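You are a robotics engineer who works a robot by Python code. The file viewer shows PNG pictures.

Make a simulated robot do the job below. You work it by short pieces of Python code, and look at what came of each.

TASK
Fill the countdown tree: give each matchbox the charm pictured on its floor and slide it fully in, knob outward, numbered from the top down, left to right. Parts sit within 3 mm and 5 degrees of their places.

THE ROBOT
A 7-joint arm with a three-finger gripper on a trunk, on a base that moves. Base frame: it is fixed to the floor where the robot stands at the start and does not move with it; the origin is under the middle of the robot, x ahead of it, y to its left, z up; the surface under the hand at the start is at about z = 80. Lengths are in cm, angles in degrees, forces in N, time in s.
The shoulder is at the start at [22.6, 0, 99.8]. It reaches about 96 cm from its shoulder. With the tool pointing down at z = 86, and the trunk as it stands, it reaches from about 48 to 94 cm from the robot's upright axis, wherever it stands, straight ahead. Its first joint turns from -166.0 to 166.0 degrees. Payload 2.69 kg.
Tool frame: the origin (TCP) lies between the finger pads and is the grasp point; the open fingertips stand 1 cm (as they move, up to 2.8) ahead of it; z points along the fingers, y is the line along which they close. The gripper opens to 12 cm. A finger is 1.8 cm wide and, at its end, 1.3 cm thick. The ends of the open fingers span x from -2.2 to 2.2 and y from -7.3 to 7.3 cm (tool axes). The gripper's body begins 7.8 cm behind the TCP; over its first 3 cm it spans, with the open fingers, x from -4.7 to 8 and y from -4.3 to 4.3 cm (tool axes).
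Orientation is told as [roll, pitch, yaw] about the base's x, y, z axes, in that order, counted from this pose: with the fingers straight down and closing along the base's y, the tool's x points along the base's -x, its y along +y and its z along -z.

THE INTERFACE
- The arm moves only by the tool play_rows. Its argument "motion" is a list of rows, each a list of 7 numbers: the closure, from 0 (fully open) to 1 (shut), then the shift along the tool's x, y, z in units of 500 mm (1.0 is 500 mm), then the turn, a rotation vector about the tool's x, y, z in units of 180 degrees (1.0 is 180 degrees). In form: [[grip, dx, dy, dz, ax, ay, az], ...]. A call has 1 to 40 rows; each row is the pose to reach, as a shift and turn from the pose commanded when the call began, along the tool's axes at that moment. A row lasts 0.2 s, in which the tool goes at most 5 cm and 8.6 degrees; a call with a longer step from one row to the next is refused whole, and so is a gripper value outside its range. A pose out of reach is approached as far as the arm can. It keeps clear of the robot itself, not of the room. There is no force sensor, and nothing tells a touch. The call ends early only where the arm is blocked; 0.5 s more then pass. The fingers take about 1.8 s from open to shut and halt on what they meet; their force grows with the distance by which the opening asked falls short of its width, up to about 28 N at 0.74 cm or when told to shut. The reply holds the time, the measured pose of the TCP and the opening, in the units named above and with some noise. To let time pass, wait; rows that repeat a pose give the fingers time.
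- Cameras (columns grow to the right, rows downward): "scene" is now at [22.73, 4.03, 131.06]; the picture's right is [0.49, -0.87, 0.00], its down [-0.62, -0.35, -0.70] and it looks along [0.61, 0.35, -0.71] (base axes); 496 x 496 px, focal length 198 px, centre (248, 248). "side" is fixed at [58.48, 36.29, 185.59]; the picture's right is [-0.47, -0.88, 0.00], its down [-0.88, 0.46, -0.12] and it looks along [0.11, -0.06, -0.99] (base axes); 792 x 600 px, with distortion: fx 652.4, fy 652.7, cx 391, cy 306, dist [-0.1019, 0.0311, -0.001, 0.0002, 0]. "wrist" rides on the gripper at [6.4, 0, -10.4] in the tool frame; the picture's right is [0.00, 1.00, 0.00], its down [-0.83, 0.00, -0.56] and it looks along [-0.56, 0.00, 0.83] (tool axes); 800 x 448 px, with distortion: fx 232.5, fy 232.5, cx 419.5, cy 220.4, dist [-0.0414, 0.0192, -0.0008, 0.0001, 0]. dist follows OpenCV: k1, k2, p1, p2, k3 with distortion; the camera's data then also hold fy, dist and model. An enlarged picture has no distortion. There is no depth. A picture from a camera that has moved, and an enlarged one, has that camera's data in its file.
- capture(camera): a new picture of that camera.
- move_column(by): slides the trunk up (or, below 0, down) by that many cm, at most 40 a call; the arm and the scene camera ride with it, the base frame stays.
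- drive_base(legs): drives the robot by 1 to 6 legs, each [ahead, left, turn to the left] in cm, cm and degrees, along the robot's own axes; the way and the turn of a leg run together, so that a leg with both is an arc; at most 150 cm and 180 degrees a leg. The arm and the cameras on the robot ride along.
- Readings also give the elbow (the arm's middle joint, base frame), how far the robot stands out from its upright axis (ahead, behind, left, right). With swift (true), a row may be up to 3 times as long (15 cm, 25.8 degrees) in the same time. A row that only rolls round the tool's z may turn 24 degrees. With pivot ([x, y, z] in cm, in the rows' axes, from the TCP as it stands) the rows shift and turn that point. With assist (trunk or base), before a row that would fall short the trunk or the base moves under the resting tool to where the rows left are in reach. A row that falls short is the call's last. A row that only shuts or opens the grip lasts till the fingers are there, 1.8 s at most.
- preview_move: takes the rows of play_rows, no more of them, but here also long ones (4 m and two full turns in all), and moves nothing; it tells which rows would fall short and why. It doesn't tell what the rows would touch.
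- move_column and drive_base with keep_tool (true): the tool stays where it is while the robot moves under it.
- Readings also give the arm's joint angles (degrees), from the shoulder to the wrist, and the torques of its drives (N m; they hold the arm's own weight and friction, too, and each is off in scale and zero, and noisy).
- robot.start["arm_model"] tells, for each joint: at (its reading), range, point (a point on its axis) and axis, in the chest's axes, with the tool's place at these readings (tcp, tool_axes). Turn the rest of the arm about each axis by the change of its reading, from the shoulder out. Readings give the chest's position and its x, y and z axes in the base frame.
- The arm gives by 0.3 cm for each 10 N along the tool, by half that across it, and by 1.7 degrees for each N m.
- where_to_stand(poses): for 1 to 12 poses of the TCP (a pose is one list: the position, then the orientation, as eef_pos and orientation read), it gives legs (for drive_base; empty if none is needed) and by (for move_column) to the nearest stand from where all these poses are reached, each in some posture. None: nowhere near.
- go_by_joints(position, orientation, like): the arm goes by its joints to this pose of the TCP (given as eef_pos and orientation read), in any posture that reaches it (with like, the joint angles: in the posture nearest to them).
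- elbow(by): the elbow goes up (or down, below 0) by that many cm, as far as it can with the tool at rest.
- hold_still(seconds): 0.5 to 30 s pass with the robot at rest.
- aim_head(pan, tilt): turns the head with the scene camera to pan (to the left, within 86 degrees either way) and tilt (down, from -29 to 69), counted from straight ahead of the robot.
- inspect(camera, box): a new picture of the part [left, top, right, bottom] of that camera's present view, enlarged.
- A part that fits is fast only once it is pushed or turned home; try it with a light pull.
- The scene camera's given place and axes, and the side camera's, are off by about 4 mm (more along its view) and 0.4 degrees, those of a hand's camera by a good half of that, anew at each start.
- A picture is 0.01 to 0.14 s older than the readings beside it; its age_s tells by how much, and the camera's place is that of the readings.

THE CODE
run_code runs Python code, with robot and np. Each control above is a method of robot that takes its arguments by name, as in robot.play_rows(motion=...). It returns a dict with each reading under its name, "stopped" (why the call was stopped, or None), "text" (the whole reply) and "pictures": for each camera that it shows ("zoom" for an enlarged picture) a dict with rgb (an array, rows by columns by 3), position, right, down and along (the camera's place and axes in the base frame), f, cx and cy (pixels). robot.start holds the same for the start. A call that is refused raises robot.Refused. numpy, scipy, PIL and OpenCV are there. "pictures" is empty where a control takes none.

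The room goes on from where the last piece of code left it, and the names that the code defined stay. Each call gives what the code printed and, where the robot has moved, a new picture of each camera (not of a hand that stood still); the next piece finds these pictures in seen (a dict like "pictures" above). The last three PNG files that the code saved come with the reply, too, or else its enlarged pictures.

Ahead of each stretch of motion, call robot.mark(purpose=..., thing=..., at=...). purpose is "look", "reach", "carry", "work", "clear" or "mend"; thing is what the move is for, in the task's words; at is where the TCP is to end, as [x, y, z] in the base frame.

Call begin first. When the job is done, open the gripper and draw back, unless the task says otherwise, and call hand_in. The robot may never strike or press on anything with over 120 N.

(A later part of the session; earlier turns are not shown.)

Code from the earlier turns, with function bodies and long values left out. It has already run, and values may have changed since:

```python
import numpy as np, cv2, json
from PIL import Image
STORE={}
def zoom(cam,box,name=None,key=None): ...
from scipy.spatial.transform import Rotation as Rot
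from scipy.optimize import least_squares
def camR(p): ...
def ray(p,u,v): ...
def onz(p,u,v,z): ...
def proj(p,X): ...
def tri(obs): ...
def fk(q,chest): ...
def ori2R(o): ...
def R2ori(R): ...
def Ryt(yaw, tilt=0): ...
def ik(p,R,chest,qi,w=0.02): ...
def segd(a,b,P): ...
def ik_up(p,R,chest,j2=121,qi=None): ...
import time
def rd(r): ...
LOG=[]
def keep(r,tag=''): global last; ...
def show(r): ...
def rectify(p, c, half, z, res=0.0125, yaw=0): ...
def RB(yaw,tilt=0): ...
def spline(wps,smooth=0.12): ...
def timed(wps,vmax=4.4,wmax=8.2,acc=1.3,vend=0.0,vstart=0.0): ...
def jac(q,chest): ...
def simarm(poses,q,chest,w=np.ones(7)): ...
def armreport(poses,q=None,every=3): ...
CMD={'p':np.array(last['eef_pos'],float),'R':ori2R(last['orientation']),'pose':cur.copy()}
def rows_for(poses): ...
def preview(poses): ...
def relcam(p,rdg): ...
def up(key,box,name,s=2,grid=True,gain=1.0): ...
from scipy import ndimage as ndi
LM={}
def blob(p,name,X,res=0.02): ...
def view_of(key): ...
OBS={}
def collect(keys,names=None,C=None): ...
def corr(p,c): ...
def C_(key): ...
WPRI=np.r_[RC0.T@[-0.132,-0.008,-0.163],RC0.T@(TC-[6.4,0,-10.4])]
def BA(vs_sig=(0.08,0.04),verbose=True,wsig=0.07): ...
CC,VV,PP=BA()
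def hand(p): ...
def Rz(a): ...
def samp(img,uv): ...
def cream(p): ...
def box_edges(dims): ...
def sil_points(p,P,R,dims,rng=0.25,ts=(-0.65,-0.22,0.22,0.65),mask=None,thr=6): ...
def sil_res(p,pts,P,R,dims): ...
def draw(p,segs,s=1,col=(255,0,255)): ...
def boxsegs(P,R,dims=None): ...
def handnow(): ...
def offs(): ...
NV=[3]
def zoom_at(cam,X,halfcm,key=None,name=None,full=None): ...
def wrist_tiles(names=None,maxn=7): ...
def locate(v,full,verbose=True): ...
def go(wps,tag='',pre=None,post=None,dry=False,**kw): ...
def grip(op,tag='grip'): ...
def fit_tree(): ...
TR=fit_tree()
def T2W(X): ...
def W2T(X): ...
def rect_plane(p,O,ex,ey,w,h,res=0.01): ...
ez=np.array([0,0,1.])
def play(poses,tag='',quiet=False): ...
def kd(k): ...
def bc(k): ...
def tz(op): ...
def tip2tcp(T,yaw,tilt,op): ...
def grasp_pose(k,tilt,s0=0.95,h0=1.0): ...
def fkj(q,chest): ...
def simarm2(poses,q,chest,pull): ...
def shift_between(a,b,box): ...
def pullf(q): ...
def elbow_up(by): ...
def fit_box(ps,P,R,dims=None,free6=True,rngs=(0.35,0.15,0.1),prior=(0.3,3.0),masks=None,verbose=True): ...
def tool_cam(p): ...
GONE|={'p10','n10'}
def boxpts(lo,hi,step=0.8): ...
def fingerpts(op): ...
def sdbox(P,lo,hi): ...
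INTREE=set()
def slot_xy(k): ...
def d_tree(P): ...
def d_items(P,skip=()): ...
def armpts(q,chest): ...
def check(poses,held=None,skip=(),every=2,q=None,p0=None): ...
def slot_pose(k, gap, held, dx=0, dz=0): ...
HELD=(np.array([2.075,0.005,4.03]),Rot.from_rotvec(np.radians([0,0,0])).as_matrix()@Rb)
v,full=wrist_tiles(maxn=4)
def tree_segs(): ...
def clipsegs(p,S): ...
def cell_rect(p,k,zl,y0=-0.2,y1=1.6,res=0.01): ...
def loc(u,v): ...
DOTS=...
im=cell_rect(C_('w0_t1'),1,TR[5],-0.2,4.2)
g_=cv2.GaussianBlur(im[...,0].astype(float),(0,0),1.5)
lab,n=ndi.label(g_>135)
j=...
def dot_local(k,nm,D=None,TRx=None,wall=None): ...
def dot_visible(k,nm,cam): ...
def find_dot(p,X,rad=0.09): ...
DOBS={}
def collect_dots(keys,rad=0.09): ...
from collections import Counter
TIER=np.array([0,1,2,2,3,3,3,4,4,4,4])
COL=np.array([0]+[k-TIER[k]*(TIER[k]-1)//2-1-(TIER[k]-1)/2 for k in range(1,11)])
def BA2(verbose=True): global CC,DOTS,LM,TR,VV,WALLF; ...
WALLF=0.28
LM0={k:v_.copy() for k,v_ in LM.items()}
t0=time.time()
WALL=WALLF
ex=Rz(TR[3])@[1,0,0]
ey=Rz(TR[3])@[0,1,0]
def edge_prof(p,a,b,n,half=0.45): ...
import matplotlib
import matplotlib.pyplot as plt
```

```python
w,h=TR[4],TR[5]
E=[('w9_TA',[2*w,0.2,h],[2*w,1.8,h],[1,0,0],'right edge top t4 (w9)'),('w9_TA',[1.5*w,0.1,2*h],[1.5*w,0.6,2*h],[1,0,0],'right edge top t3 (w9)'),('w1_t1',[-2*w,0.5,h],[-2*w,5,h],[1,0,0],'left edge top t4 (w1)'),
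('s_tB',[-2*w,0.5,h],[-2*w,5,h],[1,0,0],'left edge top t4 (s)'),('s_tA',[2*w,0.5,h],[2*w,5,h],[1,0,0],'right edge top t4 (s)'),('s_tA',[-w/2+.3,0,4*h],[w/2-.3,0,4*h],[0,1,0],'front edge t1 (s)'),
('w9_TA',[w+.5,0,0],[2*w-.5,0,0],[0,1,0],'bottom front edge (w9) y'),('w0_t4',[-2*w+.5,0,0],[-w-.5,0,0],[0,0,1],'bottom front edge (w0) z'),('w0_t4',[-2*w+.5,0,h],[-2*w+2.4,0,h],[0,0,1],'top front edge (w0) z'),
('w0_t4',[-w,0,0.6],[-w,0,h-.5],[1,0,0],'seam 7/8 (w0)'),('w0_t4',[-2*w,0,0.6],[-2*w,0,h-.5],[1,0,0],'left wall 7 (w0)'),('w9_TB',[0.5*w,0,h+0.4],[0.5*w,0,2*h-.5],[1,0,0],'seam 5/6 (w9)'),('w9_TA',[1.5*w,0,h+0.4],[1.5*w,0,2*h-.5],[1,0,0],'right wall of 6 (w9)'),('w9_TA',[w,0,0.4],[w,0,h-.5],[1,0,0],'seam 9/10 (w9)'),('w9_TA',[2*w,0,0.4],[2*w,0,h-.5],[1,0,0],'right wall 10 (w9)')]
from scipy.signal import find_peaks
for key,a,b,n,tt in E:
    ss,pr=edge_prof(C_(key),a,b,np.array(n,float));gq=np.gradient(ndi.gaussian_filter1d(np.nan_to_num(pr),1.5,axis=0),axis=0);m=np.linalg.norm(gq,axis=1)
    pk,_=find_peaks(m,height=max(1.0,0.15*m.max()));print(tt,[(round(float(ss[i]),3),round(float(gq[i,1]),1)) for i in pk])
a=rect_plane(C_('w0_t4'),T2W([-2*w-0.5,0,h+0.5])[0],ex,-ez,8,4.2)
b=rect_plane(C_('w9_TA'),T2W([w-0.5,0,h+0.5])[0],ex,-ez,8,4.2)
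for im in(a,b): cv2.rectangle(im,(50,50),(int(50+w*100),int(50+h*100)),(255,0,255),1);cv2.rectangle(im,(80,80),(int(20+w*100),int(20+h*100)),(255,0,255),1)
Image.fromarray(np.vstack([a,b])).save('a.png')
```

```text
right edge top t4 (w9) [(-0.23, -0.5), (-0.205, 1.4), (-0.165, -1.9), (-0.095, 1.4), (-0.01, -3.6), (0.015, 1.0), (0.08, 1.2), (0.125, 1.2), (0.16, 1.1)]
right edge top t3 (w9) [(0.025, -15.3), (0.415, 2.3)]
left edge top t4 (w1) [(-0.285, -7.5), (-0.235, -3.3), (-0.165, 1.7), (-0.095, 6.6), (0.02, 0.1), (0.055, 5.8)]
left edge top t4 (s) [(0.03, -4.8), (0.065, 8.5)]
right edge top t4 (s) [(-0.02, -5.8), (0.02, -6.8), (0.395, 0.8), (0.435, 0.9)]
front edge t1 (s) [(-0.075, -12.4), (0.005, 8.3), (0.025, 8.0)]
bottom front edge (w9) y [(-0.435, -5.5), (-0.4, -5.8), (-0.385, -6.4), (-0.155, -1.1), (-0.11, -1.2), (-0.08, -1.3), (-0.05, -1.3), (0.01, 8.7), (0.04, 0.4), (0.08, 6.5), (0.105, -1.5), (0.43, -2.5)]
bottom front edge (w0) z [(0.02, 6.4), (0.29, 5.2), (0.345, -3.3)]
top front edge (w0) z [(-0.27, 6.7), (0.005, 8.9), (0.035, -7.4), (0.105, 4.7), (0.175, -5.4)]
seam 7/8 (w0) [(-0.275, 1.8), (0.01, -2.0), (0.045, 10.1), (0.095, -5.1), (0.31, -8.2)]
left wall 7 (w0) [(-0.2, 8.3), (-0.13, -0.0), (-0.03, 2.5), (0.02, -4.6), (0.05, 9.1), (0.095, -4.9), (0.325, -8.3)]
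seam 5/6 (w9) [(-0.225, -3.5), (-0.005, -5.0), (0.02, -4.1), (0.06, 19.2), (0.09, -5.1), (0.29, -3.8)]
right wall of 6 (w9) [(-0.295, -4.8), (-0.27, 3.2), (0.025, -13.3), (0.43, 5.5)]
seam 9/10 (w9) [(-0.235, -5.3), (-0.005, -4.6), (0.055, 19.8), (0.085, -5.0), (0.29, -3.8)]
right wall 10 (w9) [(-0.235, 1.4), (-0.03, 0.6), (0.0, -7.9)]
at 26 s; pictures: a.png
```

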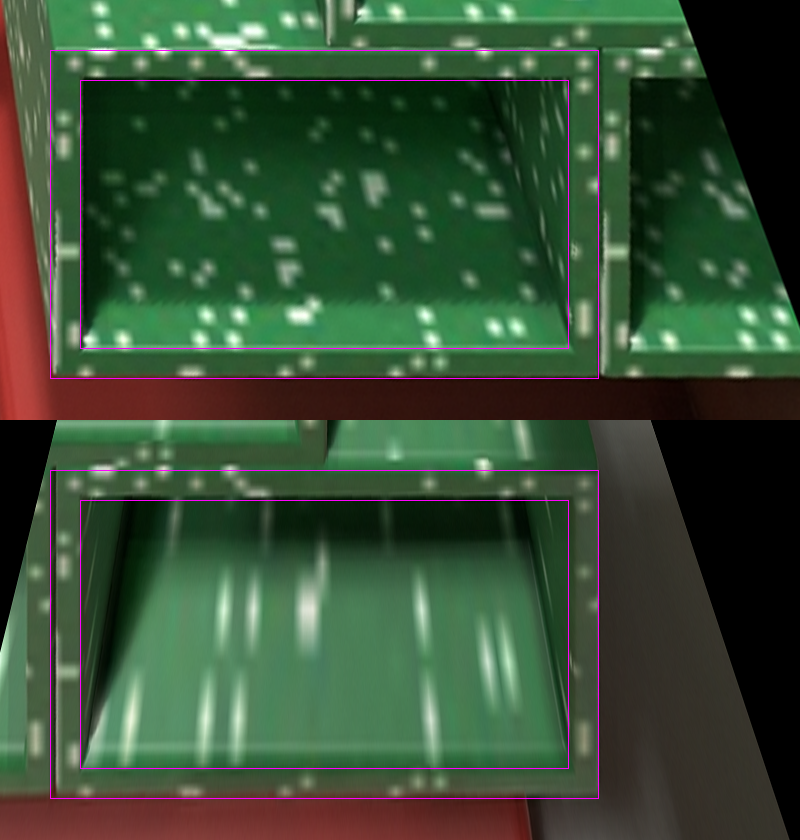

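```python
SX,SZ,SY=0.028,1.655,0.01
def top_rect(p,k,x0,x1,y0,y1,res=0.02):
    x,z=slot_xy(k);O=T2W([x+x0,y0,z+TR[5]])[0]
    return rect_plane(p,O,Rz(TR[3])@[1,0,0],Rz(TR[3])@[0,1,0],x1-x0+1e-6,y1-y0+1e-6,res)
REF=top_rect(C_('w1_t3'),1,-3,3,-0.2,6.6)[...,0].astype(np.float32)
def patch_obs(p,cells=(1,2,3,4,6,7,10),m=0.4,thr=0.55):
    out=[]
    for k in cells:
        xs=[-1.4,1.4] if k==1 else([-1.45] if COL[k]<0 else[1.45])
        for xc in xs:
            for yc in(1.3,3.2,5.1):
                x,z=slot_xy(k);X=T2W([x+xc,yc,z+TR[5]])[0];uv=proj(p,X)[0];hh,ww=p['rgb'].shape[:2]
                if not(20<uv[0]<ww-20 and 20<uv[1]<hh-20): continue
                A=REF[int(round((yc-0.9+0.2)/0.02)):int(round((yc+0.9+0.2)/0.02)),int(round((xc-0.9+3)/0.02)):int(round((xc+0.9+3)/0.02))]
                xa=int(round((xc-0.9+3)/0.02))*0.02-3;ya=int(round((yc-0.9+0.2)/0.02))*0.02-0.2
                B=top_rect(p,k,xa-m,xa+1.8+m,ya-m,ya+1.8+m)[...,0].astype(np.float32)
                hp=lambda I:cv2.GaussianBlur(I,(0,0),2)-cv2.GaussianBlur(I,(0,0),12)
                R=cv2.matchTemplate(hp(B),hp(A),cv2.TM_CCOEFF_NORMED);j,i=np.unravel_index(R.argmax(),R.shape)
                if R.max()<thr or not(0<j<R.shape[0]-1 and 0<i<R.shape[1]-1): continue
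                di=0.5*(R[j,i-1]-R[j,i+1])/(R[j,i-1]-2*R[j,i]+R[j,i+1]);dj=0.5*(R[j-1,i]-R[j+1,i])/(R[j-1,i]-2*R[j,i]+R[j+1,i])
                d=np.array([(i+di)*0.02-m,(j+dj)*0.02-m,0]);out.append((X,proj(p,X+Rz(TR[3])@d)[0],d,k,R.max()))
    return out
def solve_view(v,obs,prior=(0.1,0.1),verbose=True):
    # obs: (key,X,uv,sigma)
    cam=v[0];by={}
    for key,X,uv,sg in obs: by.setdefault(key,[]).append((X,uv,sg))
    by={k:tuple(np.array(a) for a in zip(*o)) for k,o in by.items()}
    def f(x):
        res=[]
        for key,(X,uv,sg) in by.items():
            p=corr(STORE[key],CC[cam]+x);d=(X-p['position'])@p['along'];res.append(((proj(p,X)-uv)*(d/p['f']/sg)[:,None]).ravel())
        return np.concatenate(res+[x[:3]/prior[0],x[3:]/prior[1]])
    s=least_squares(f,VV.get(v,np.zeros(6)),loss='cauchy',f_scale=1.5);VV[v]=s.x
    if verbose: print(v,'n',len(obs),'med res',round(np.median(np.abs(s.fun[:-6])),2),'corr',s.x)
def head_view(X):
    v=f'h{NV[0]}';NV[0]+=1;full=robot.capture(camera='scene')['pictures']['scene']
    zoom_at('scene',[X],2.0,key=v+'_box',full=full);zoom_at('scene',[T2W([-4,3,8])[0]],2.0,key=v+'_tree',full=full)
    zoom_at('scene',[[62,45,81]],2.0,key=v+'_L',full=full);zoom_at('scene',[[66,11,81]],2.0,key=v+'_R',full=full)
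    keys=[v+s for s in('_box','_tree','_L','_R')];collect(keys,[n for n in LM if n not in GONE],C=C_)
    obs=[(key,LM[nm],uv,max(sg,0.03)) for (vv,nm),(key,uv,sg) in OBS.items() if vv==v]
    for key in keys[:2]: obs+=[(key,X_,uv,0.015) for X_,uv,d,k,sc in patch_obs(C_(key),(1,2,4,7))]
    solve_view(v,obs);return v
def sil2(p,P,R,dims,rng,ts,occl=None):
    im=cv2.GaussianBlur(p['rgb'].astype(float),(0,0),0.6);out=[];px=np.linalg.norm(P-p['position'])/p['f']
    for i,(m,e,na,nb) in enumerate(box_edges(dims)):
        m,e,na,nb=P+R@m,R@e,R@na,R@nb;vv=m-p['position']
        if (vv@na)*(vv@nb)>=0: continue
        for t in ts:
            c=m+t*e;n=np.cross(e,c-p['position']);n/=np.linalg.norm(n)
            if n@(na+nb)<0:n=-n
            if occl is not None and occl(c+n*dims[3],p['position']): continue
            st=px/4;K=10;N=int(rng/st)+K;ss=np.arange(-N,N+1)*st;tt=np.linspace(-0.1,0.1,11)
            X=c+n*(dims[3]+ss)[:,None,None]+e*tt[None,:,None];uv=proj(p,X.reshape(-1,3)).reshape(len(ss),len(tt),2)
            pr=np.stack([samp(im[...,j],uv).mean(1) for j in range(3)],1)
            if np.isnan(pr).any(): continue
            sm=pr.sum(1)+1;cr=(pr[:,0]-pr[:,2])/sm;rg=(pr[:,0]-pr[:,1])/sm
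            isc=(cr>0.045)&(cr<0.17)&(rg>0.005)&(rg<0.06)&(sm>110)
            g=np.linalg.norm(np.gradient(pr,axis=0),axis=1);sc=np.zeros(len(ss))
            for k in range(K,len(ss)-K):
                if isc[k-K:k-K+3].all() and not isc[k+K-2:k+K+1].any(): sc[k]=g[k]
            k=sc.argmax()
            if sc[k]<1.5 or g[k]<g[k-3:k+4].max(): continue
            wv=np.maximum(g[k-5:k+6]-0.6*g[k],0);s0=(ss[k-5:k+6]*wv).sum()/wv.sum()
            out.append((i,proj(p,c+n*(dims[3]+s0))[0]))
    return out
def mk_occl(Pf,Rf,op):
    h=op/2;t=tz(op)
    B=[([-1.0,-h-1.4,t-4.7],[1.0,-h-0.02,t+.1]),([-2.3,h+0.02,t-4.7],[2.3,h+1.4,t+.1]),([-1.05,-h-2,-7.6],[1.05,-h+0.3,t-4.2]),([-2.3,h-0.3,-7.6],[2.3,h+2,t-4.2])]
    def oc(X,cam):
        d=cam-X;Ln=np.linalg.norm(d);P=X+np.arange(0.15,min(Ln-2,25),0.15)[:,None]*d/Ln;Q=(P-Pf)@Rf
        BB=B if Ln<25 else B+[([-4.8,-4.3,-25],[2.9,4.3,-7.6]),([2.8,-1.9,-14.5],[9.5,1.6,-9])]
        return any(sdbox(Q,*b).min()<0.03 for b in BB) or d_tree(P).min()<0.03
    return oc
Pf,Rf=hand(C_('w9_box'));print('hand',Pf,R2ori(Rf))
hv=head_view([73.2,20,89.5])
zoom_at('side',[[73.2,21,90]],2.0,key='s_in')
def fit_held(keys,P,R,Pf,Rf,dims,freedims=True,prior=(0.3,1.0),rngs=(0.3,0.15,0.1),op=4.8):
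    ps=[C_(k) for k in keys];oc=mk_occl(Pf,Rf,op);x=np.zeros(10);dims=np.array(dims,float)
    pose=lambda x:(P+R@x[:3]-R@[0,0,x[8]/2],R@Rot.from_rotvec(np.radians(x[3:6])).as_matrix(),dims+x[6:])
    pr=np.r_[np.broadcast_to(prior[0],3),np.broadcast_to(prior[1],3),[0.03,0.03,0.1,0.03] if freedims else[1e-3]*4]
    for rng in rngs:
        D=[(p,sil2(p,*pose(x),rng,(-0.85,-0.65,-0.45,-0.2,0.05,0.3,0.55,0.8),oc)) for p in ps]
        f=lambda x:np.concatenate([sil_res(p,pts,*pose(x))/{'wrist':0.01,'scene':0.025,'side':0.02}[p['cam']] for p,pts in D]+[x/pr])
        s=least_squares(f,x,loss='cauchy');x=s.x
    print('fit',x,[len(d[1]) for d in D],'med',round(np.median(np.abs(s.fun[:-10])),2),'\n sd',np.sqrt(np.diag(np.linalg.inv(s.jac.T@s.jac))))
    return pose(x),D
def viz(D,pose,names='abc',s=2):
    for (p,pts),nm in zip(D,names):
        im=draw(p,boxsegs(pose[0],pose[1],pose[2][:3]),s)
        for i,uv in pts: cv2.circle(im,(int(s*uv[0]+.5),int(s*uv[1]+.5)),2,(0,255,255),-1)
        uv=proj(p,np.array(boxsegs(pose[0],pose[1],pose[2][:3])).reshape(-1,3))*s;lo=np.maximum(uv.min(0)-70,0).astype(int);hi=(uv.max(0)+70).astype(int)
        Image.fromarray(im[lo[1]:hi[1],lo[0]:hi[0]]).save(nm+'.png')
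def rel_slot(k,pose):
    P,R,d=pose;x,z=slot_xy(k);back=W2T(P+R@[-d[0]/2,0,d[2]/2])[0]-[x+SX,SY,z+SZ];front=W2T(P+R@[d[0]/2,0,d[2]/2])[0]-[x+SX,SY,z+SZ]
    ang=np.degrees(Rot.from_matrix(Rz(TR[3]).T@R@Rz(90)).as_rotvec());print('back centre',back,'front centre',front,'angles (pitch up, roll, yaw)',ang);return back,ang
pose,D=fit_held(['w9_box',hv+'_box','s_in'],Pf+Rf@HELD[0],Rf@HELD[1],Pf,Rf,[6.57,4.78,2.62,0.15])
rel_slot(10,pose);viz(D,pose)
```

```text
hand [73.58  17.867 91.732] [ -0.15   12.135 -87.875]
h10 n 39 med res 0.06 corr [-0.022 -0.002 -0.01   0.011 -0.005 -0.005]
fit [ 0.005 -0.01  -0.151 -0.108  0.185 -0.095  0.02   0.008 -0.033  0.011] [18, 12, 9] med 0.34 
 sd [0.013 0.014 0.018 0.472 0.437 0.225 0.016 0.017 0.051 0.031]
back centre [ 0.12  -0.823  0.057] front centre [ 0.135 -7.414  0.045] angles (pitch up, roll, yaw) [0.109 0.112 0.134]
at 26 s; pictures: a.png, b.png, c.png
```

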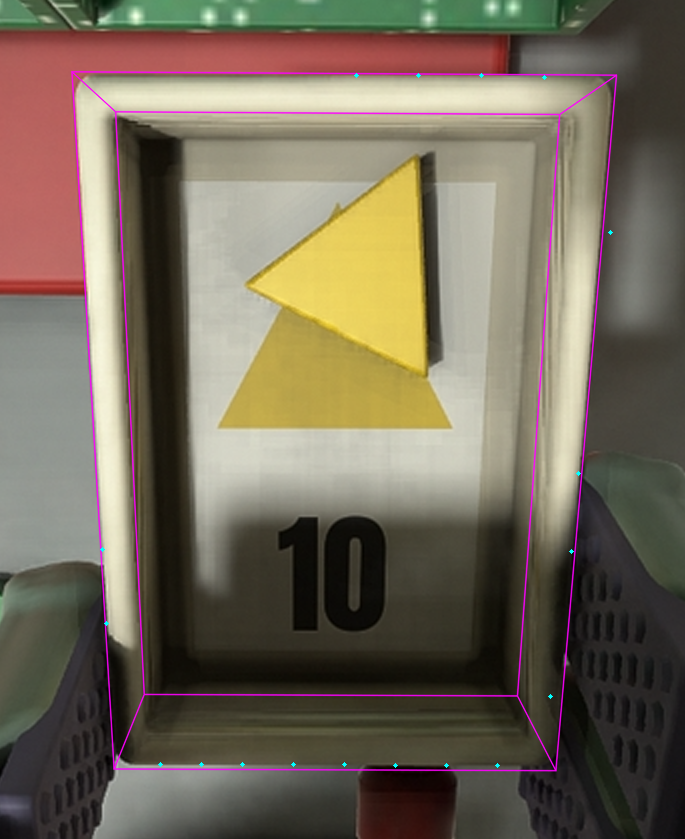

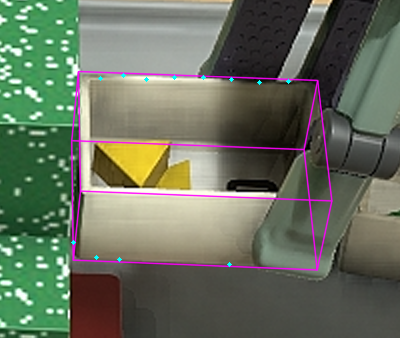

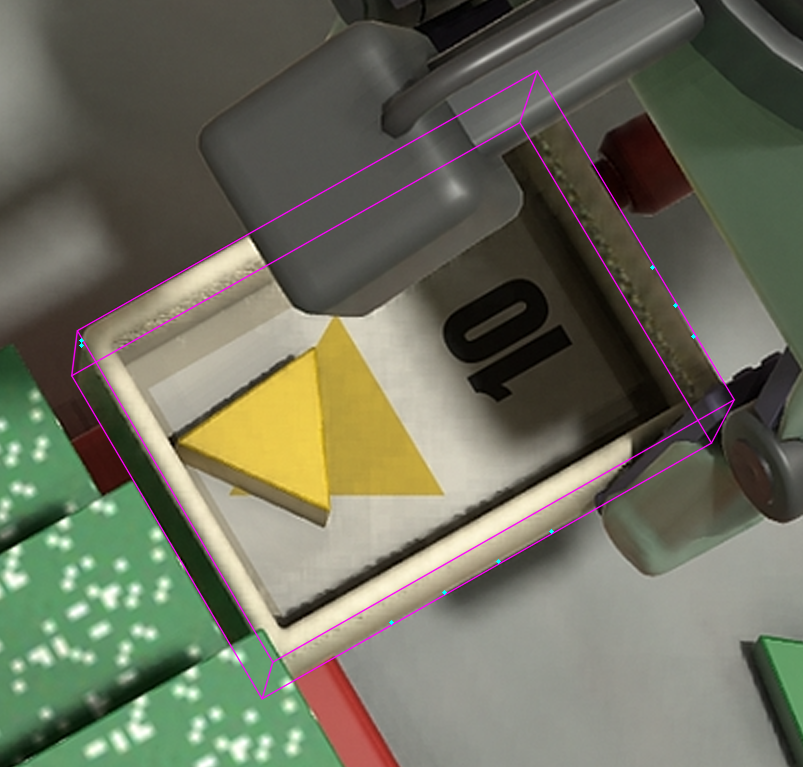

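```python
def sil2(p,P,R,dims,rng,ts,occl=None):
    im=cv2.GaussianBlur(p['rgb'].astype(float),(0,0),0.5);out=[];px=np.linalg.norm(P-p['position'])/p['f']
    for i,(m,e,na,nb) in enumerate(box_edges(dims)):
        m,e,na,nb=P+R@m,R@e,R@na,R@nb;vv=m-p['position']
        if (vv@na)*(vv@nb)>=0: continue
        for t in (ts if i<8 else(-0.5,0.5)):
            c=m+t*e;n=np.cross(e,c-p['position']);n/=np.linalg.norm(n)
            if n@(na+nb)<0:n=-n
            if occl is not None and occl(c+n*(dims[3]+0.05),p['position']): continue
            st=px/4;K=8;N=int(rng/st)+K;ss=np.arange(-N,N+1)*st;tt=np.linspace(-0.09,0.09,11)
            X=c+n*(dims[3]+ss)[:,None,None]+e*tt[None,:,None];uv=proj(p,X.reshape(-1,3)).reshape(len(ss),len(tt),2)
            pr=np.stack([samp(im[...,j],uv).mean(1) for j in range(3)],1)
            if np.isnan(pr).any(): continue
            sm=pr.sum(1)+1;cr=(pr[:,0]-pr[:,2])/sm;rg=(pr[:,0]-pr[:,1])/sm
            isc=(cr>0.03)&(cr<0.19)&(rg>-0.02)&(rg<0.06)&(sm>110)
            d=np.gradient(pr,axis=0);lum=d.mean(1);g=np.hypot(lum,3*np.linalg.norm(d-lum[:,None],axis=1));sc=np.zeros(len(ss))
            for k in range(K,len(ss)-K):
                if isc[k-K:k-K+2].all(): sc[k]=g[k]*np.exp(-0.25*(ss[k]/rng)**2)
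            k=sc.argmax()
            if sc[k]<1.5: continue
            k=k-2+g[k-2:k+3].argmax()
            if g[k]<g[k-4:k+5].max(): continue
            wv=np.maximum(g[k-5:k+6]-0.6*g[k],0);s0=(ss[k-5:k+6]*wv).sum()/wv.sum()
            out.append((i,proj(p,c+n*(dims[3]+s0))[0]))
    return out
def viz(D,pose,names='abc',S=(1.5,4,1.5)):
    for (p,pts),nm,s in zip(D,names,S):
        im=cv2.resize(p['rgb'],None,fx=s,fy=s,interpolation=cv2.INTER_CUBIC).copy()
        rs=sil_res(p,pts,*pose) if pts else[]
        for (i,uv),e in zip(pts,rs): cv2.circle(im,(int(round((s*(uv[0]+.5)-.5)*8)),int(round((s*(uv[1]+.5)-.5)*8))),14,(0,255,255) if abs(e)<0.025 else(255,0,0),-1,cv2.LINE_AA,3)
        uv=proj(p,np.array(boxsegs(pose[0],pose[1],pose[2][:3])).reshape(-1,3))*s;lo=np.maximum(uv.min(0)-50,0).astype(int);hi=(uv.max(0)+50).astype(int)
        Image.fromarray(im[lo[1]:hi[1],lo[0]:hi[0]]).save(nm+'.png')
pose,D=fit_held(['w9_box',hv+'_box','s_in'],pose[0],pose[1],Pf,Rf,[6.58,4.78,2.59,0.16],rngs=(0.12,0.08))
rel_slot(10,pose);viz(D,pose);print(pose[2])
```

```text
fit [-0.007  0.007 -0.015  0.19   0.098  0.046  0.024  0.02   0.021  0.004] [27, 15, 12] med 0.25 
 sd [0.01  0.012 0.013 0.329 0.315 0.107 0.015 0.013 0.042 0.029]
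back centre [ 0.12  -0.811  0.049] front centre [ 0.141 -7.415  0.026] angles (pitch up, roll, yaw) [ 0.207 -0.078  0.179]
[6.604 4.8   2.611 0.164]
at 26 s; pictures: a.png, b.png, c.png
```

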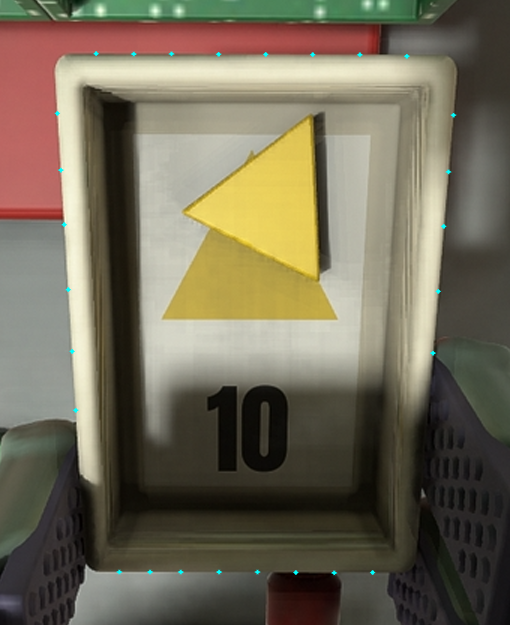

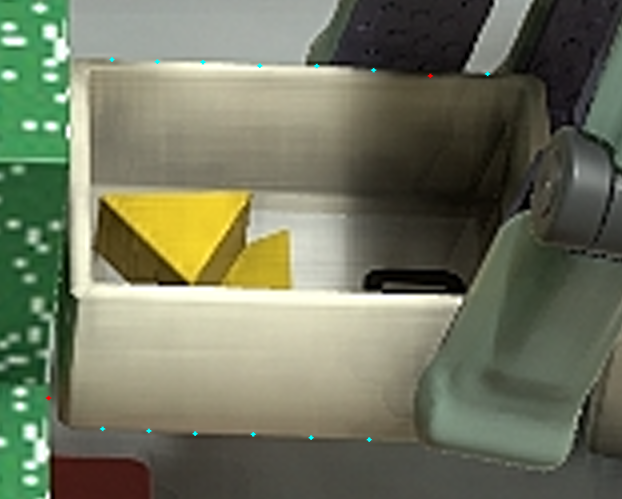

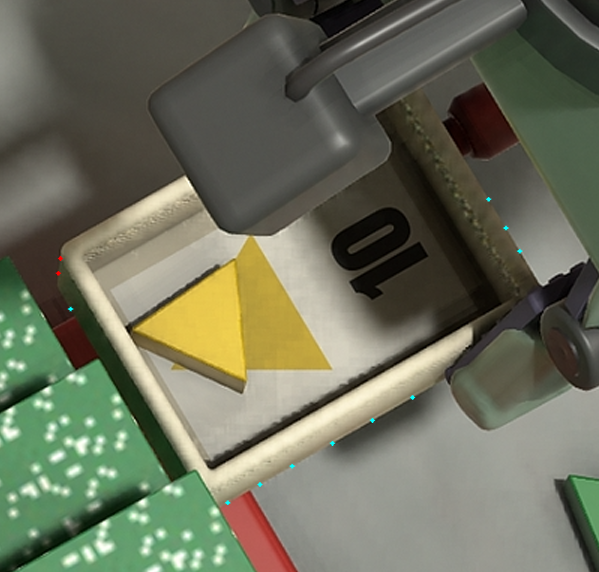

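```python
BL,BW,BH=6.6,4.8,2.605;BD=np.array([BL,BW,BH,0.16])
def servo(k,pose,gap,dz=0.0,rot=1.0):
    P,R,d=pose;x,z=slot_xy(k);Bc=P+R@[-d[0]/2,0,d[2]/2];Bd=T2W([x+SX,SY-gap,z+SZ+dz])[0]
    ang=np.degrees(Rot.from_matrix(Rz(TR[3]).T@R@Rz(90)).as_rotvec())*rot
    p=CMD['pose'].copy();p[3]-=ang[2];p[4]-=ang[0]
    dR=RB(p[3],p[4])@CMD['R'].T;p[:3]=Bd+dR@(CMD['p']-Bc);return p
def line(a,b,n,ease=True):
    t=np.arange(1,n+1)/n
    if ease: t=0.5*t+0.5*(1-np.cos(np.pi*t))/2
    return np.array(a)+t[:,None]*(np.array(b)-np.array(a))
def wrist_tree_view(rad=0.16):
    v=f'w{NV[0]}';NV[0]+=1
    for nm,b in(('A',[355,5,495,83]),('B',[225,0,365,78]),('D',[485,0,625,78])): zoom('wrist',b,None,f'{v}_T{nm}')
    zoom('wrist',[330,65,530,240],None,v+'_box');keys=[f'{v}_T{n}' for n in'ABD']
    for rd_ in(rad,0.06):
        for kk in[kk for kk in DOBS if kk[0]==v]: del DOBS[kk]
        collect_dots(keys,rd_)
        obs=[(key,T2W(dot_local(k,nm))[0],uv,0.008) for (vv,k,nm),(key,uv) in DOBS.items() if vv==v]
        solve_view(v,obs,verbose=rd_<0.1)
    return v
def measure(k,held,pred=None,side=True,names='abc'):
    global Pf,Rf
    v=wrist_tree_view();Pf,Rf=hand(C_(v+'_box'));print('hand',Pf,R2ori(Rf),'vs cmd',Pf-CMD['p'])
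    P,R=Pf+Rf@held[0],Rf@held[1];hv=head_view(P+[0,0,1.3]);keys=[v+'_box',hv+'_box']
    pose,D=fit_held(keys,P,R,Pf,Rf,BD,False,prior=(0.15,0.5),rngs=(0.2,0.1,0.07))
    b,a=rel_slot(k,pose);viz(D,pose,names);return pose,(Rf.T@(pose[0]-Pf),Rf.T@pose[1]),v
def tree_moved():
    a=zoom('side',[372,300,504,400]);b=zoom('side',[350,235,482,335])
    o=[shift_between(STORE['s_tB'],a,(430,420,560,500)),shift_between(STORE['s_tB'],a,(230,60,380,170)),shift_between(STORE['s_tA'],b,(110,130,210,200))]
    print('tree shift px (near, top, far; 1 px = 0.023 cm)',[(np.round(s,1).tolist(),round(float(c),2)) for s,c in o])
HELD=(Rf.T@(pose[0]-Pf),Rf.T@pose[1]);print(HELD)
p1=servo(10,pose,0.18);print(p1-CMD['pose'])
robot.mark(purpose='work',thing='matchbox 10 into its slot',at=[float(x) for x in p1[:3]+3.2*ey])
r=play(line(CMD['pose'],p1,2),'align10')
pose,HELD2,v=measure(10,HELD);print(HELD2[0])
Image.fromarray(STORE[v+'_TA']['rgb']).save('c.png')
```

```text
(array([2.044, 0.003, 4.187]), array([[-0.978, -0.001,  0.207],
       [-0.002,  1.   , -0.004],
       [-0.207, -0.004, -0.978]]))
[-0.161  0.635 -0.026 -0.179 -0.207  0.   ]
{'stopped': None, 'clock': 26.4, 'eef_pos': [73.31, 18.54, 91.64], 'orientation': [0.0, 11.8, -88.5], 'opening': 4.8, 'joint angles': [64.8, 101.6, -82.7, 100.6, -67.6, 87.9, -54.3], 'elbow': [42.68, -5.04, 110.83], 'chest position': [14.7, 25.13, 103.2]}
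align10 rows 2 err [0.207 0.239 0.171] [ 0.007  0.    -0.217] open 4.8
w11 n 31 med res 0.21 corr [ 0.015  0.087  0.045  0.023  0.011 -0.068]
hand [73.259 18.557 91.647] [ -0.095  12.143 -88.356] vs cmd [0.155 0.256 0.178]
h12 n 39 med res 0.08 corr [-0.021 -0.003 -0.008  0.024 -0.003 -0.014]
fit [-0.002 -0.003 -0.001 -0.091  0.315  0.014 -0.     0.    -0.     0.   ] [27, 12] med 0.2 
 sd [0.009 0.012 0.008 0.314 0.292 0.11  0.001 0.001 0.001 0.001]
back centre [-0.125 -0.118 -0.021] front centre [-0.16  -6.717 -0.082] angles (pitch up, roll, yaw) [ 0.53  -0.042 -0.299]
[2.046 0.    4.188]
at 26 s; pictures: scene, wrist, side, a.png, b.png, c.png
```

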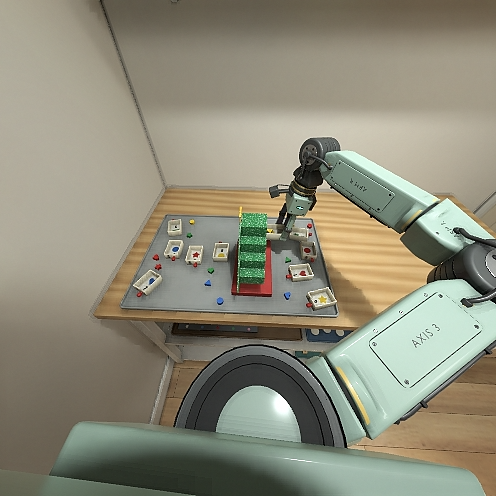

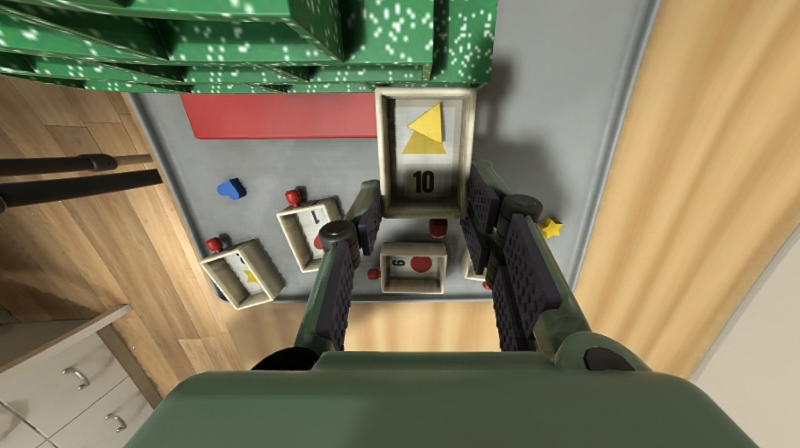

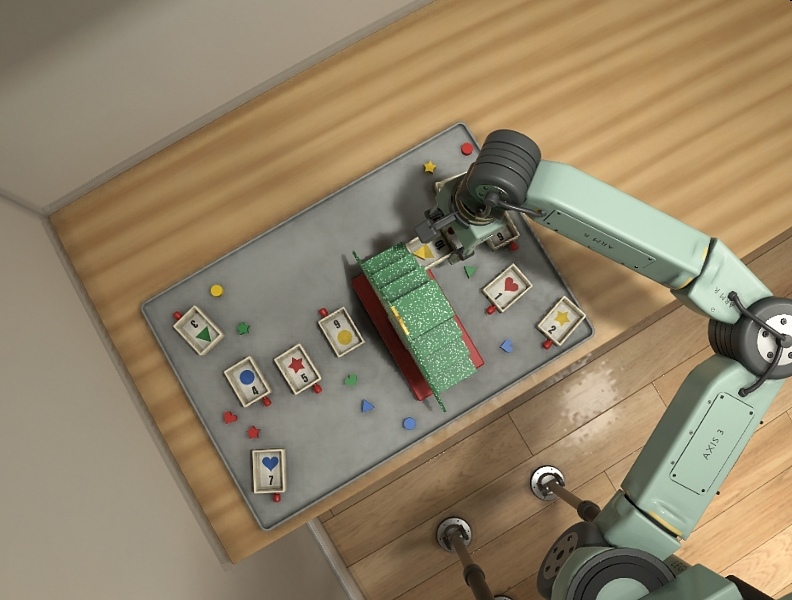

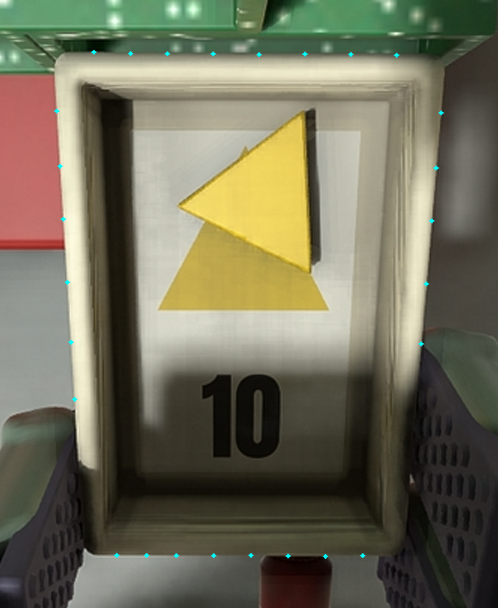

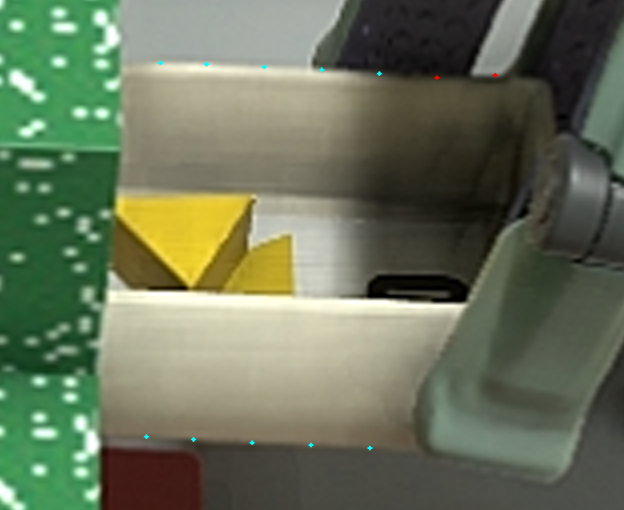

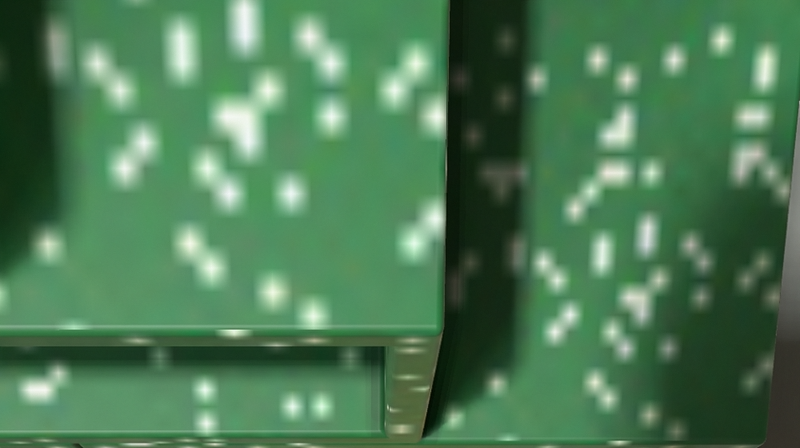

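```python
r=keep(robot.hold_still(seconds=0.5));show(r);print(r['joint torques'],LOG[-2][1]['joint torques'],LOG[-3][1]['joint torques'])
pose,HELD2,v=measure(10,HELD);print(HELD2[0]);tree_moved()
```

```text
{'stopped': None, 'clock': 26.9, 'eef_pos': [73.33, 18.54, 91.66], 'orientation': [0.0, 11.8, -88.5], 'opening': 4.8, 'joint angles': [64.8, 101.6, -82.7, 100.6, -67.5, 87.9, -54.3], 'elbow': [42.41, -5.17, 110.94], 'chest position': [14.7, 25.13, 103.2]}
[-1.1, 13.12, 10.89, -2.54, 0.34, -0.31, -0.05] [-1.0, 12.95, 10.57, -2.72, 0.41, -0.28, -0.07] [-1.36, 13.22, 10.67, -2.0, 0.46, -0.38, 0.01]
w13 n 31 med res 0.21 corr [ 0.021  0.073  0.053  0.028  0.015 -0.055]
hand [73.276 18.543 91.654] [ -0.132  12.169 -88.366] vs cmd [0.173 0.242 0.185]
h14 n 39 med res 0.07 corr [-0.023 -0.004 -0.007  0.027 -0.005 -0.01 ]
fit [ 0.     0.002  0.001  0.022  0.183  0.057 -0.     0.    -0.     0.   ] [25, 11] med 0.11 
 sd [0.009 0.012 0.008 0.324 0.283 0.121 0.001 0.001 0.001 0.001]
back centre [-0.11  -0.13  -0.016] front centre [-0.14  -6.73  -0.065] angles (pitch up, roll, yaw) [ 0.424 -0.119 -0.259]
[2.045 0.005 4.185]
tree shift px (near, top, far; 1 px = 0.023 cm) [([-0.1, 0.1], 1.0), ([-0.1, -0.1], 1.0), ([0.1, -0.1], 1.0)]
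at 27 s; pictures: scene, wrist, side, a.png, b.png
```

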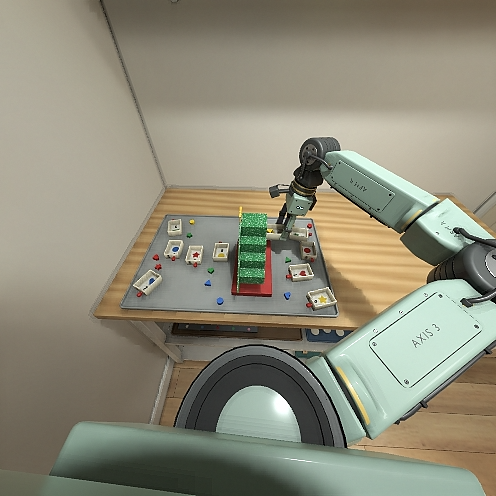

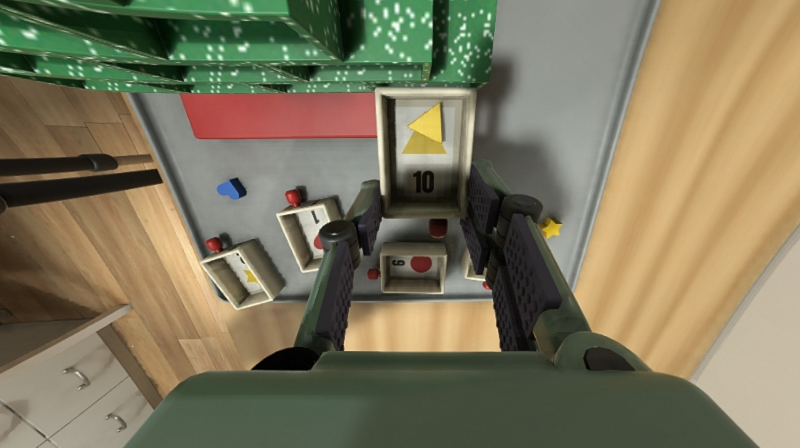

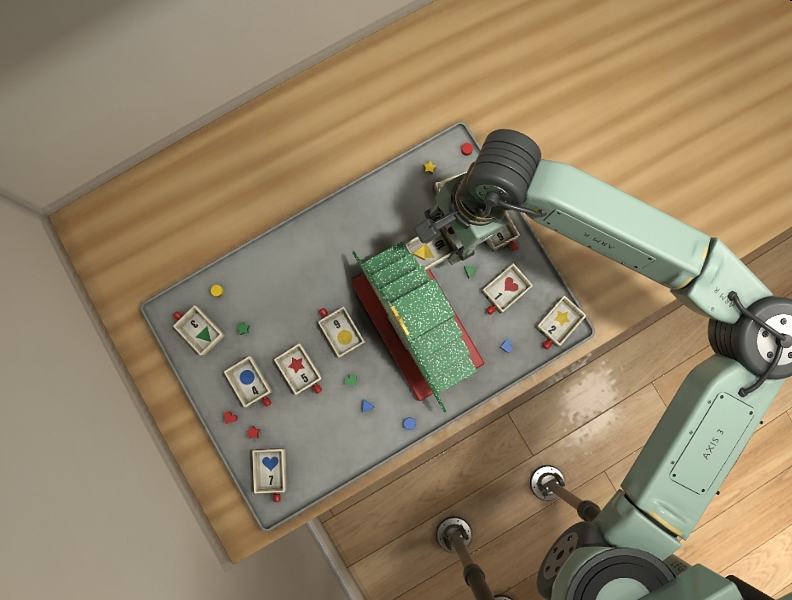

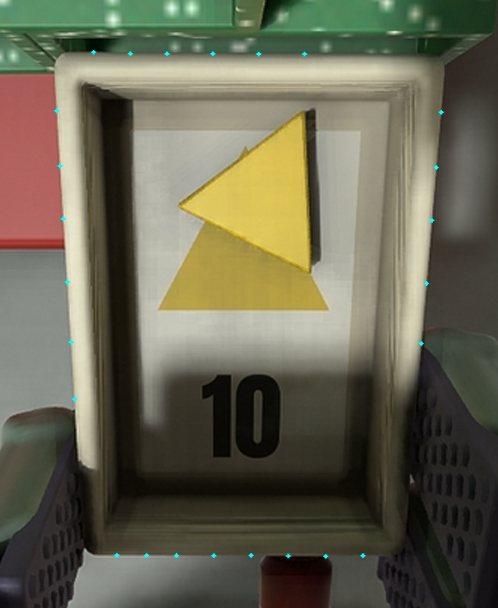

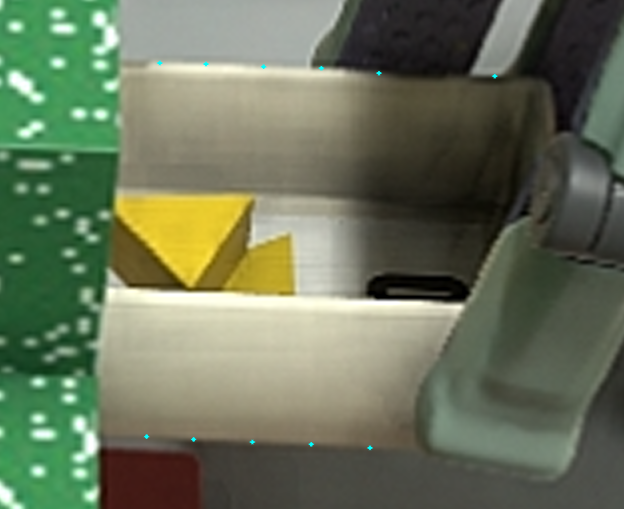

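```python
def rel(p,dx=0,dy=0,dz=0,dyaw=0,dt=0,op=None):
    q=np.array(p,float).copy();q[:3]+=dx*ex+dy*ey+dz*ez;q[3]+=dyaw;q[4]+=dt
    if op is not None:q[5]=op
    return q
p0=CMD['pose'].copy()
rows=[rel(p0,0.04,0,0.01),rel(p0,0.08,0.03,0.02),rel(p0,0.09,0.12,0.02),rel(p0,0.08,0.22,0.02),rel(p0,0.06,0.32,0.02),rel(p0,0.04,0.42,0.02),rel(p0,0.035,0.48,0.02)]
r=play(rows,'probe10');print(r['joint torques'])
tree_moved()
pose,HELD2,v=measure(10,HELD);print(HELD2[0])
```

```text
{'stopped': None, 'clock': 28.4, 'eef_pos': [73.15, 18.64, 91.59], 'orientation': [0.2, 11.7, -88.5], 'opening': 4.8, 'joint angles': [64.7, 101.8, -82.7, 100.9, -67.7, 87.8, -53.7], 'elbow': [42.85, -5.18, 110.78], 'chest position': [14.71, 25.1, 103.2]}
probe10 rows 7 err [ 0.028 -0.142  0.101] [-0.087 -0.198 -0.258] open 4.8
[-2.84, 12.82, 11.17, 0.4, 1.6, -0.6, -0.04]
tree shift px (near, top, far; 1 px = 0.023 cm) [([-0.1, 0.1], 1.0), ([-0.2, 0.1], 1.0), ([-0.2, 0.2], 1.0)]
w15 n 23 med res 0.23 corr [ 0.021  0.016  0.038 -0.106  0.072  0.002]
hand [73.267 18.745 91.649] [ -0.073  12.067 -88.49 ] vs cmd [ 0.145 -0.037  0.16 ]
h16 n 39 med res 0.11 corr [-0.015 -0.002 -0.009  0.024  0.005 -0.015]
fit [-0.002 -0.001  0.013 -0.118 -0.071  0.066 -0.    -0.    -0.     0.   ] [19, 12] med 0.16 
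 sd [0.009 0.013 0.012 0.341 0.35  0.127 0.001 0.001 0.001 0.001]
back centre [-0.096  0.075 -0.035] front centre [-0.14  -6.525 -0.042] angles (pitch up, roll, yaw) [ 0.068 -0.036 -0.385]
[2.048 0.001 4.175]
at 28 s; pictures: scene, wrist, side, a.png, b.png
```

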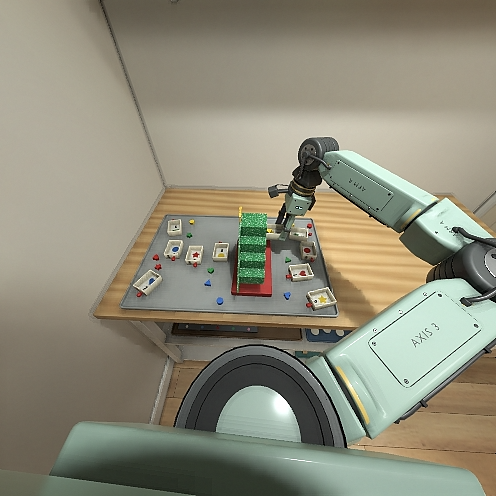

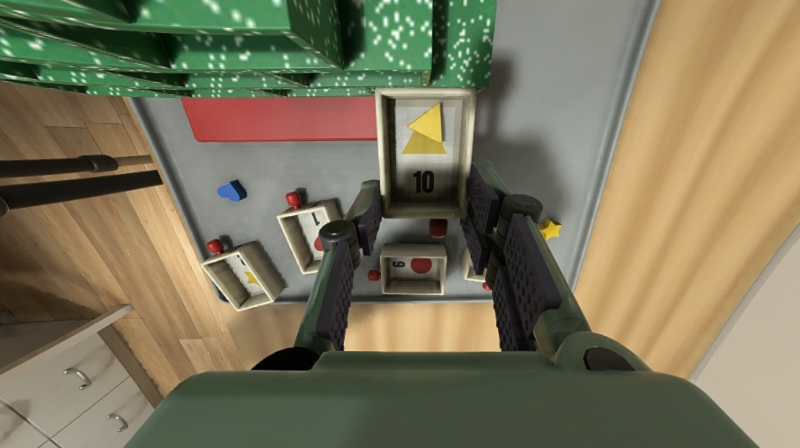

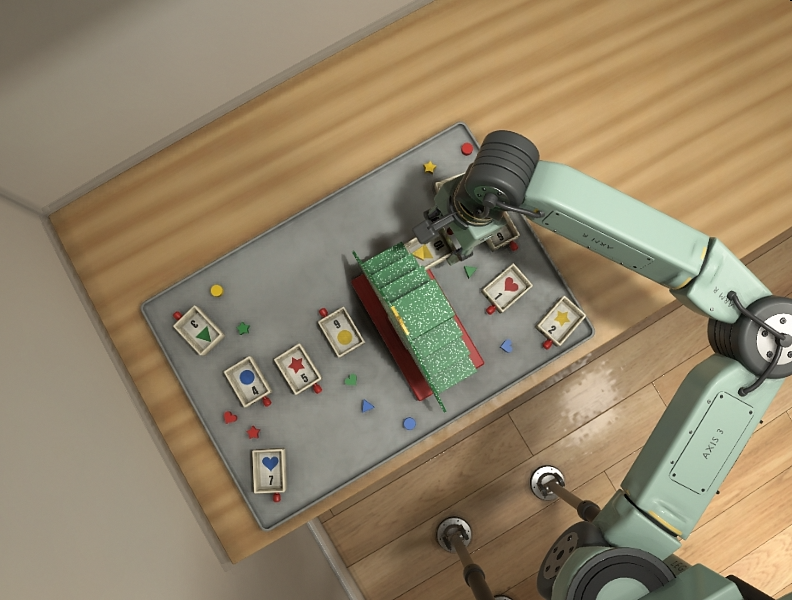

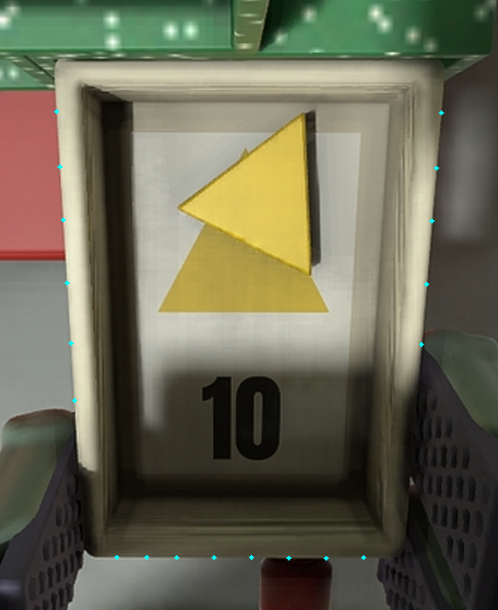

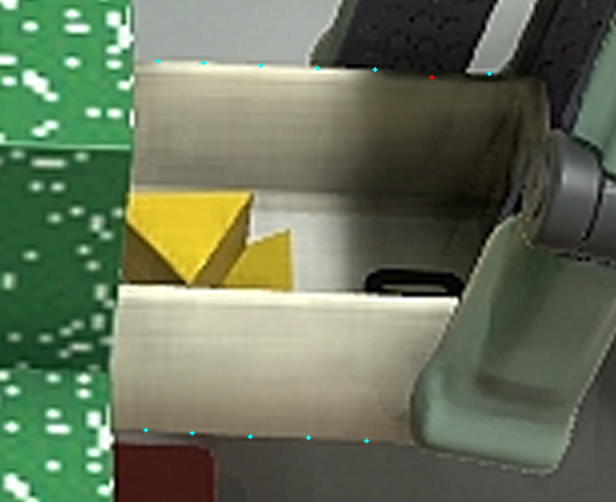

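```python
def force(tau,tau0,q,point=None):
    J,P,Q,pts,axs=fkj(np.array(q),np.array([14.66,25.15,103.15]))
    if point is None: point=P
    A=np.cross(axs,(point-pts)/100);sg=np.array([.3,.4,.4,.3,.12,.12,.06])
    F,res,_,_=np.linalg.lstsq(A/sg[:,None],-(np.array(tau)-tau0)/sg,rcond=None)
    return Rz(TR[3]).T@F,(np.array(tau)-tau0)+A@F
tau0=np.array([-1.15,13.1,10.7,-2.4,0.4,-0.32,-0.03])
print(force(last['joint torques'],tau0,last['joint angles'],T2W([slot_xy(10)[0]-2.4,0,1.6])[0]))
zoom('wrist',[355,70,425,109],'a.png');zoom('wrist',[430,70,500,109],'b.png');
zoom('side',[395,225,461,275],'c.png');
```

```text
(array([ 2.379, -4.677,  0.379]), array([ 0.42 ,  0.522,  0.236,  0.913, -0.091, -0.106,  0.017]))
at 28 s; pictures: a.png, b.png, c.png
```

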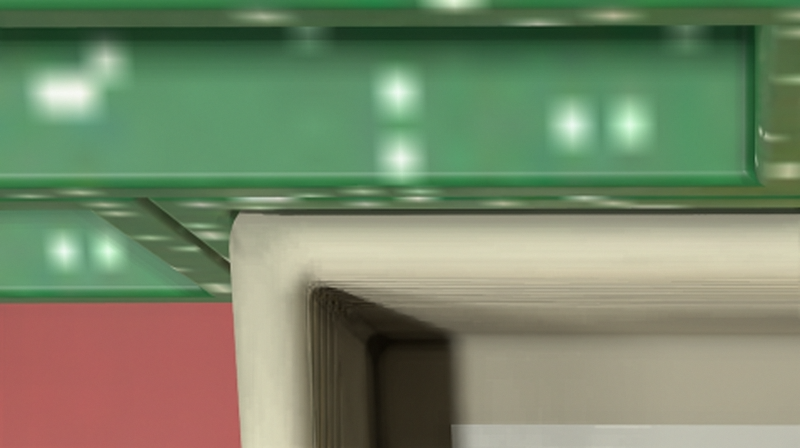

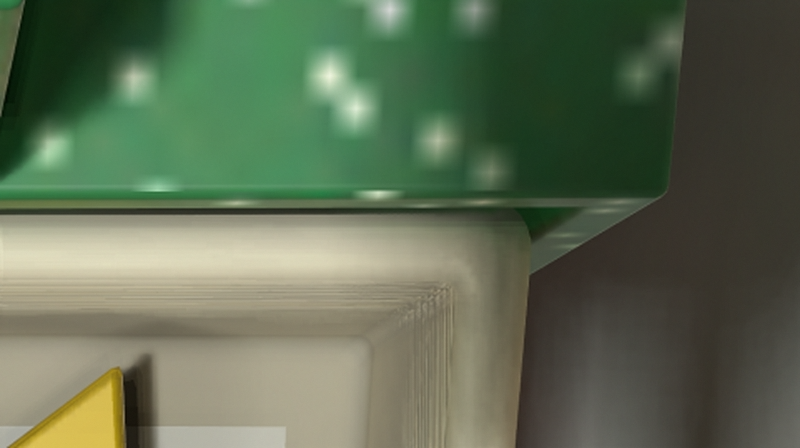

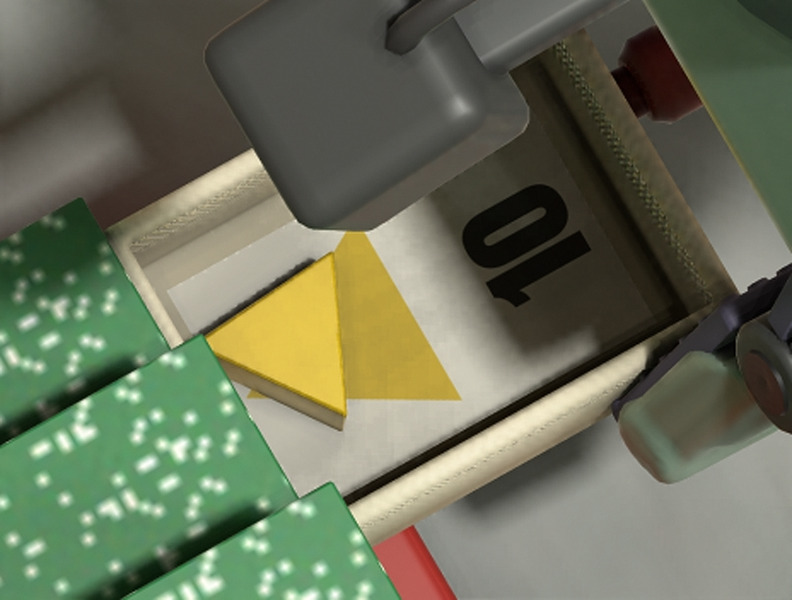

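```python
p0=CMD['pose'].copy()
rows=[rel(p0,0.06,-0.03,0.01,0.1),rel(p0,0.12,-0.03,0.02,0.2),rel(p0,0.14,0.05,0.02,0.25),rel(p0,0.14,0.2,0.02,0.3),rel(p0,0.14,0.35,0.02,0.3)]
r=play(rows,'probe10b');print(r['joint torques'])
print(force(last['joint torques'],tau0,last['joint angles'],T2W([slot_xy(10)[0],0,1.6])[0]))
tree_moved()
pose,HELD2,v=measure(10,HELD);print(HELD2[0])
```

```text
{'stopped': None, 'clock': 29.7, 'eef_pos': [73.37, 19.4, 91.67], 'orientation': [0.3, 11.7, -88.1], 'opening': 4.8, 'joint angles': [64.0, 101.9, -82.7, 100.9, -67.7, 87.6, -53.5], 'elbow': [43.24, -4.74, 111.08], 'chest position': [14.71, 25.13, 103.2]}
probe10b rows 5 err [0.119 0.264 0.161] [-0.082 -0.297 -0.178] open 4.8
[-1.26, 13.46, 10.49, -2.4, 0.57, -0.16, -0.06]
(array([ 0.731,  0.04 , -0.377]), array([-0.143,  0.315, -0.271, -0.178,  0.031,  0.018,  0.006]))
tree shift px (near, top, far; 1 px = 0.023 cm) [([-0.2, 0.2], 0.99), ([-0.2, 0.3], 1.0), ([-0.3, 0.3], 0.99)]
w17 n 25 med res 0.16 corr [ 0.042  0.002  0.083 -0.039  0.009  0.052]
hand [73.326 19.317 91.667] [ -0.037  11.969 -88.13 ] vs cmd [0.075 0.18  0.158]
h18 n 40 med res 0.08 corr [-0.011 -0.012 -0.007  0.034  0.008 -0.016]
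fit [ 0.003 -0.002  0.004 -0.062  0.126  0.06   0.     0.     0.    -0.   ] [17, 10] med 0.19 
 sd [0.01  0.014 0.012 0.357 0.387 0.152 0.001 0.001 0.001 0.001]
back centre [-0.056  0.632 -0.025] front centre [-0.061 -5.968 -0.044] angles (pitch up, roll, yaw) [ 0.168 -0.126 -0.038]
[2.042 0.002 4.182]
at 30 s; pictures: scene, wrist, side, a.png, b.png
```

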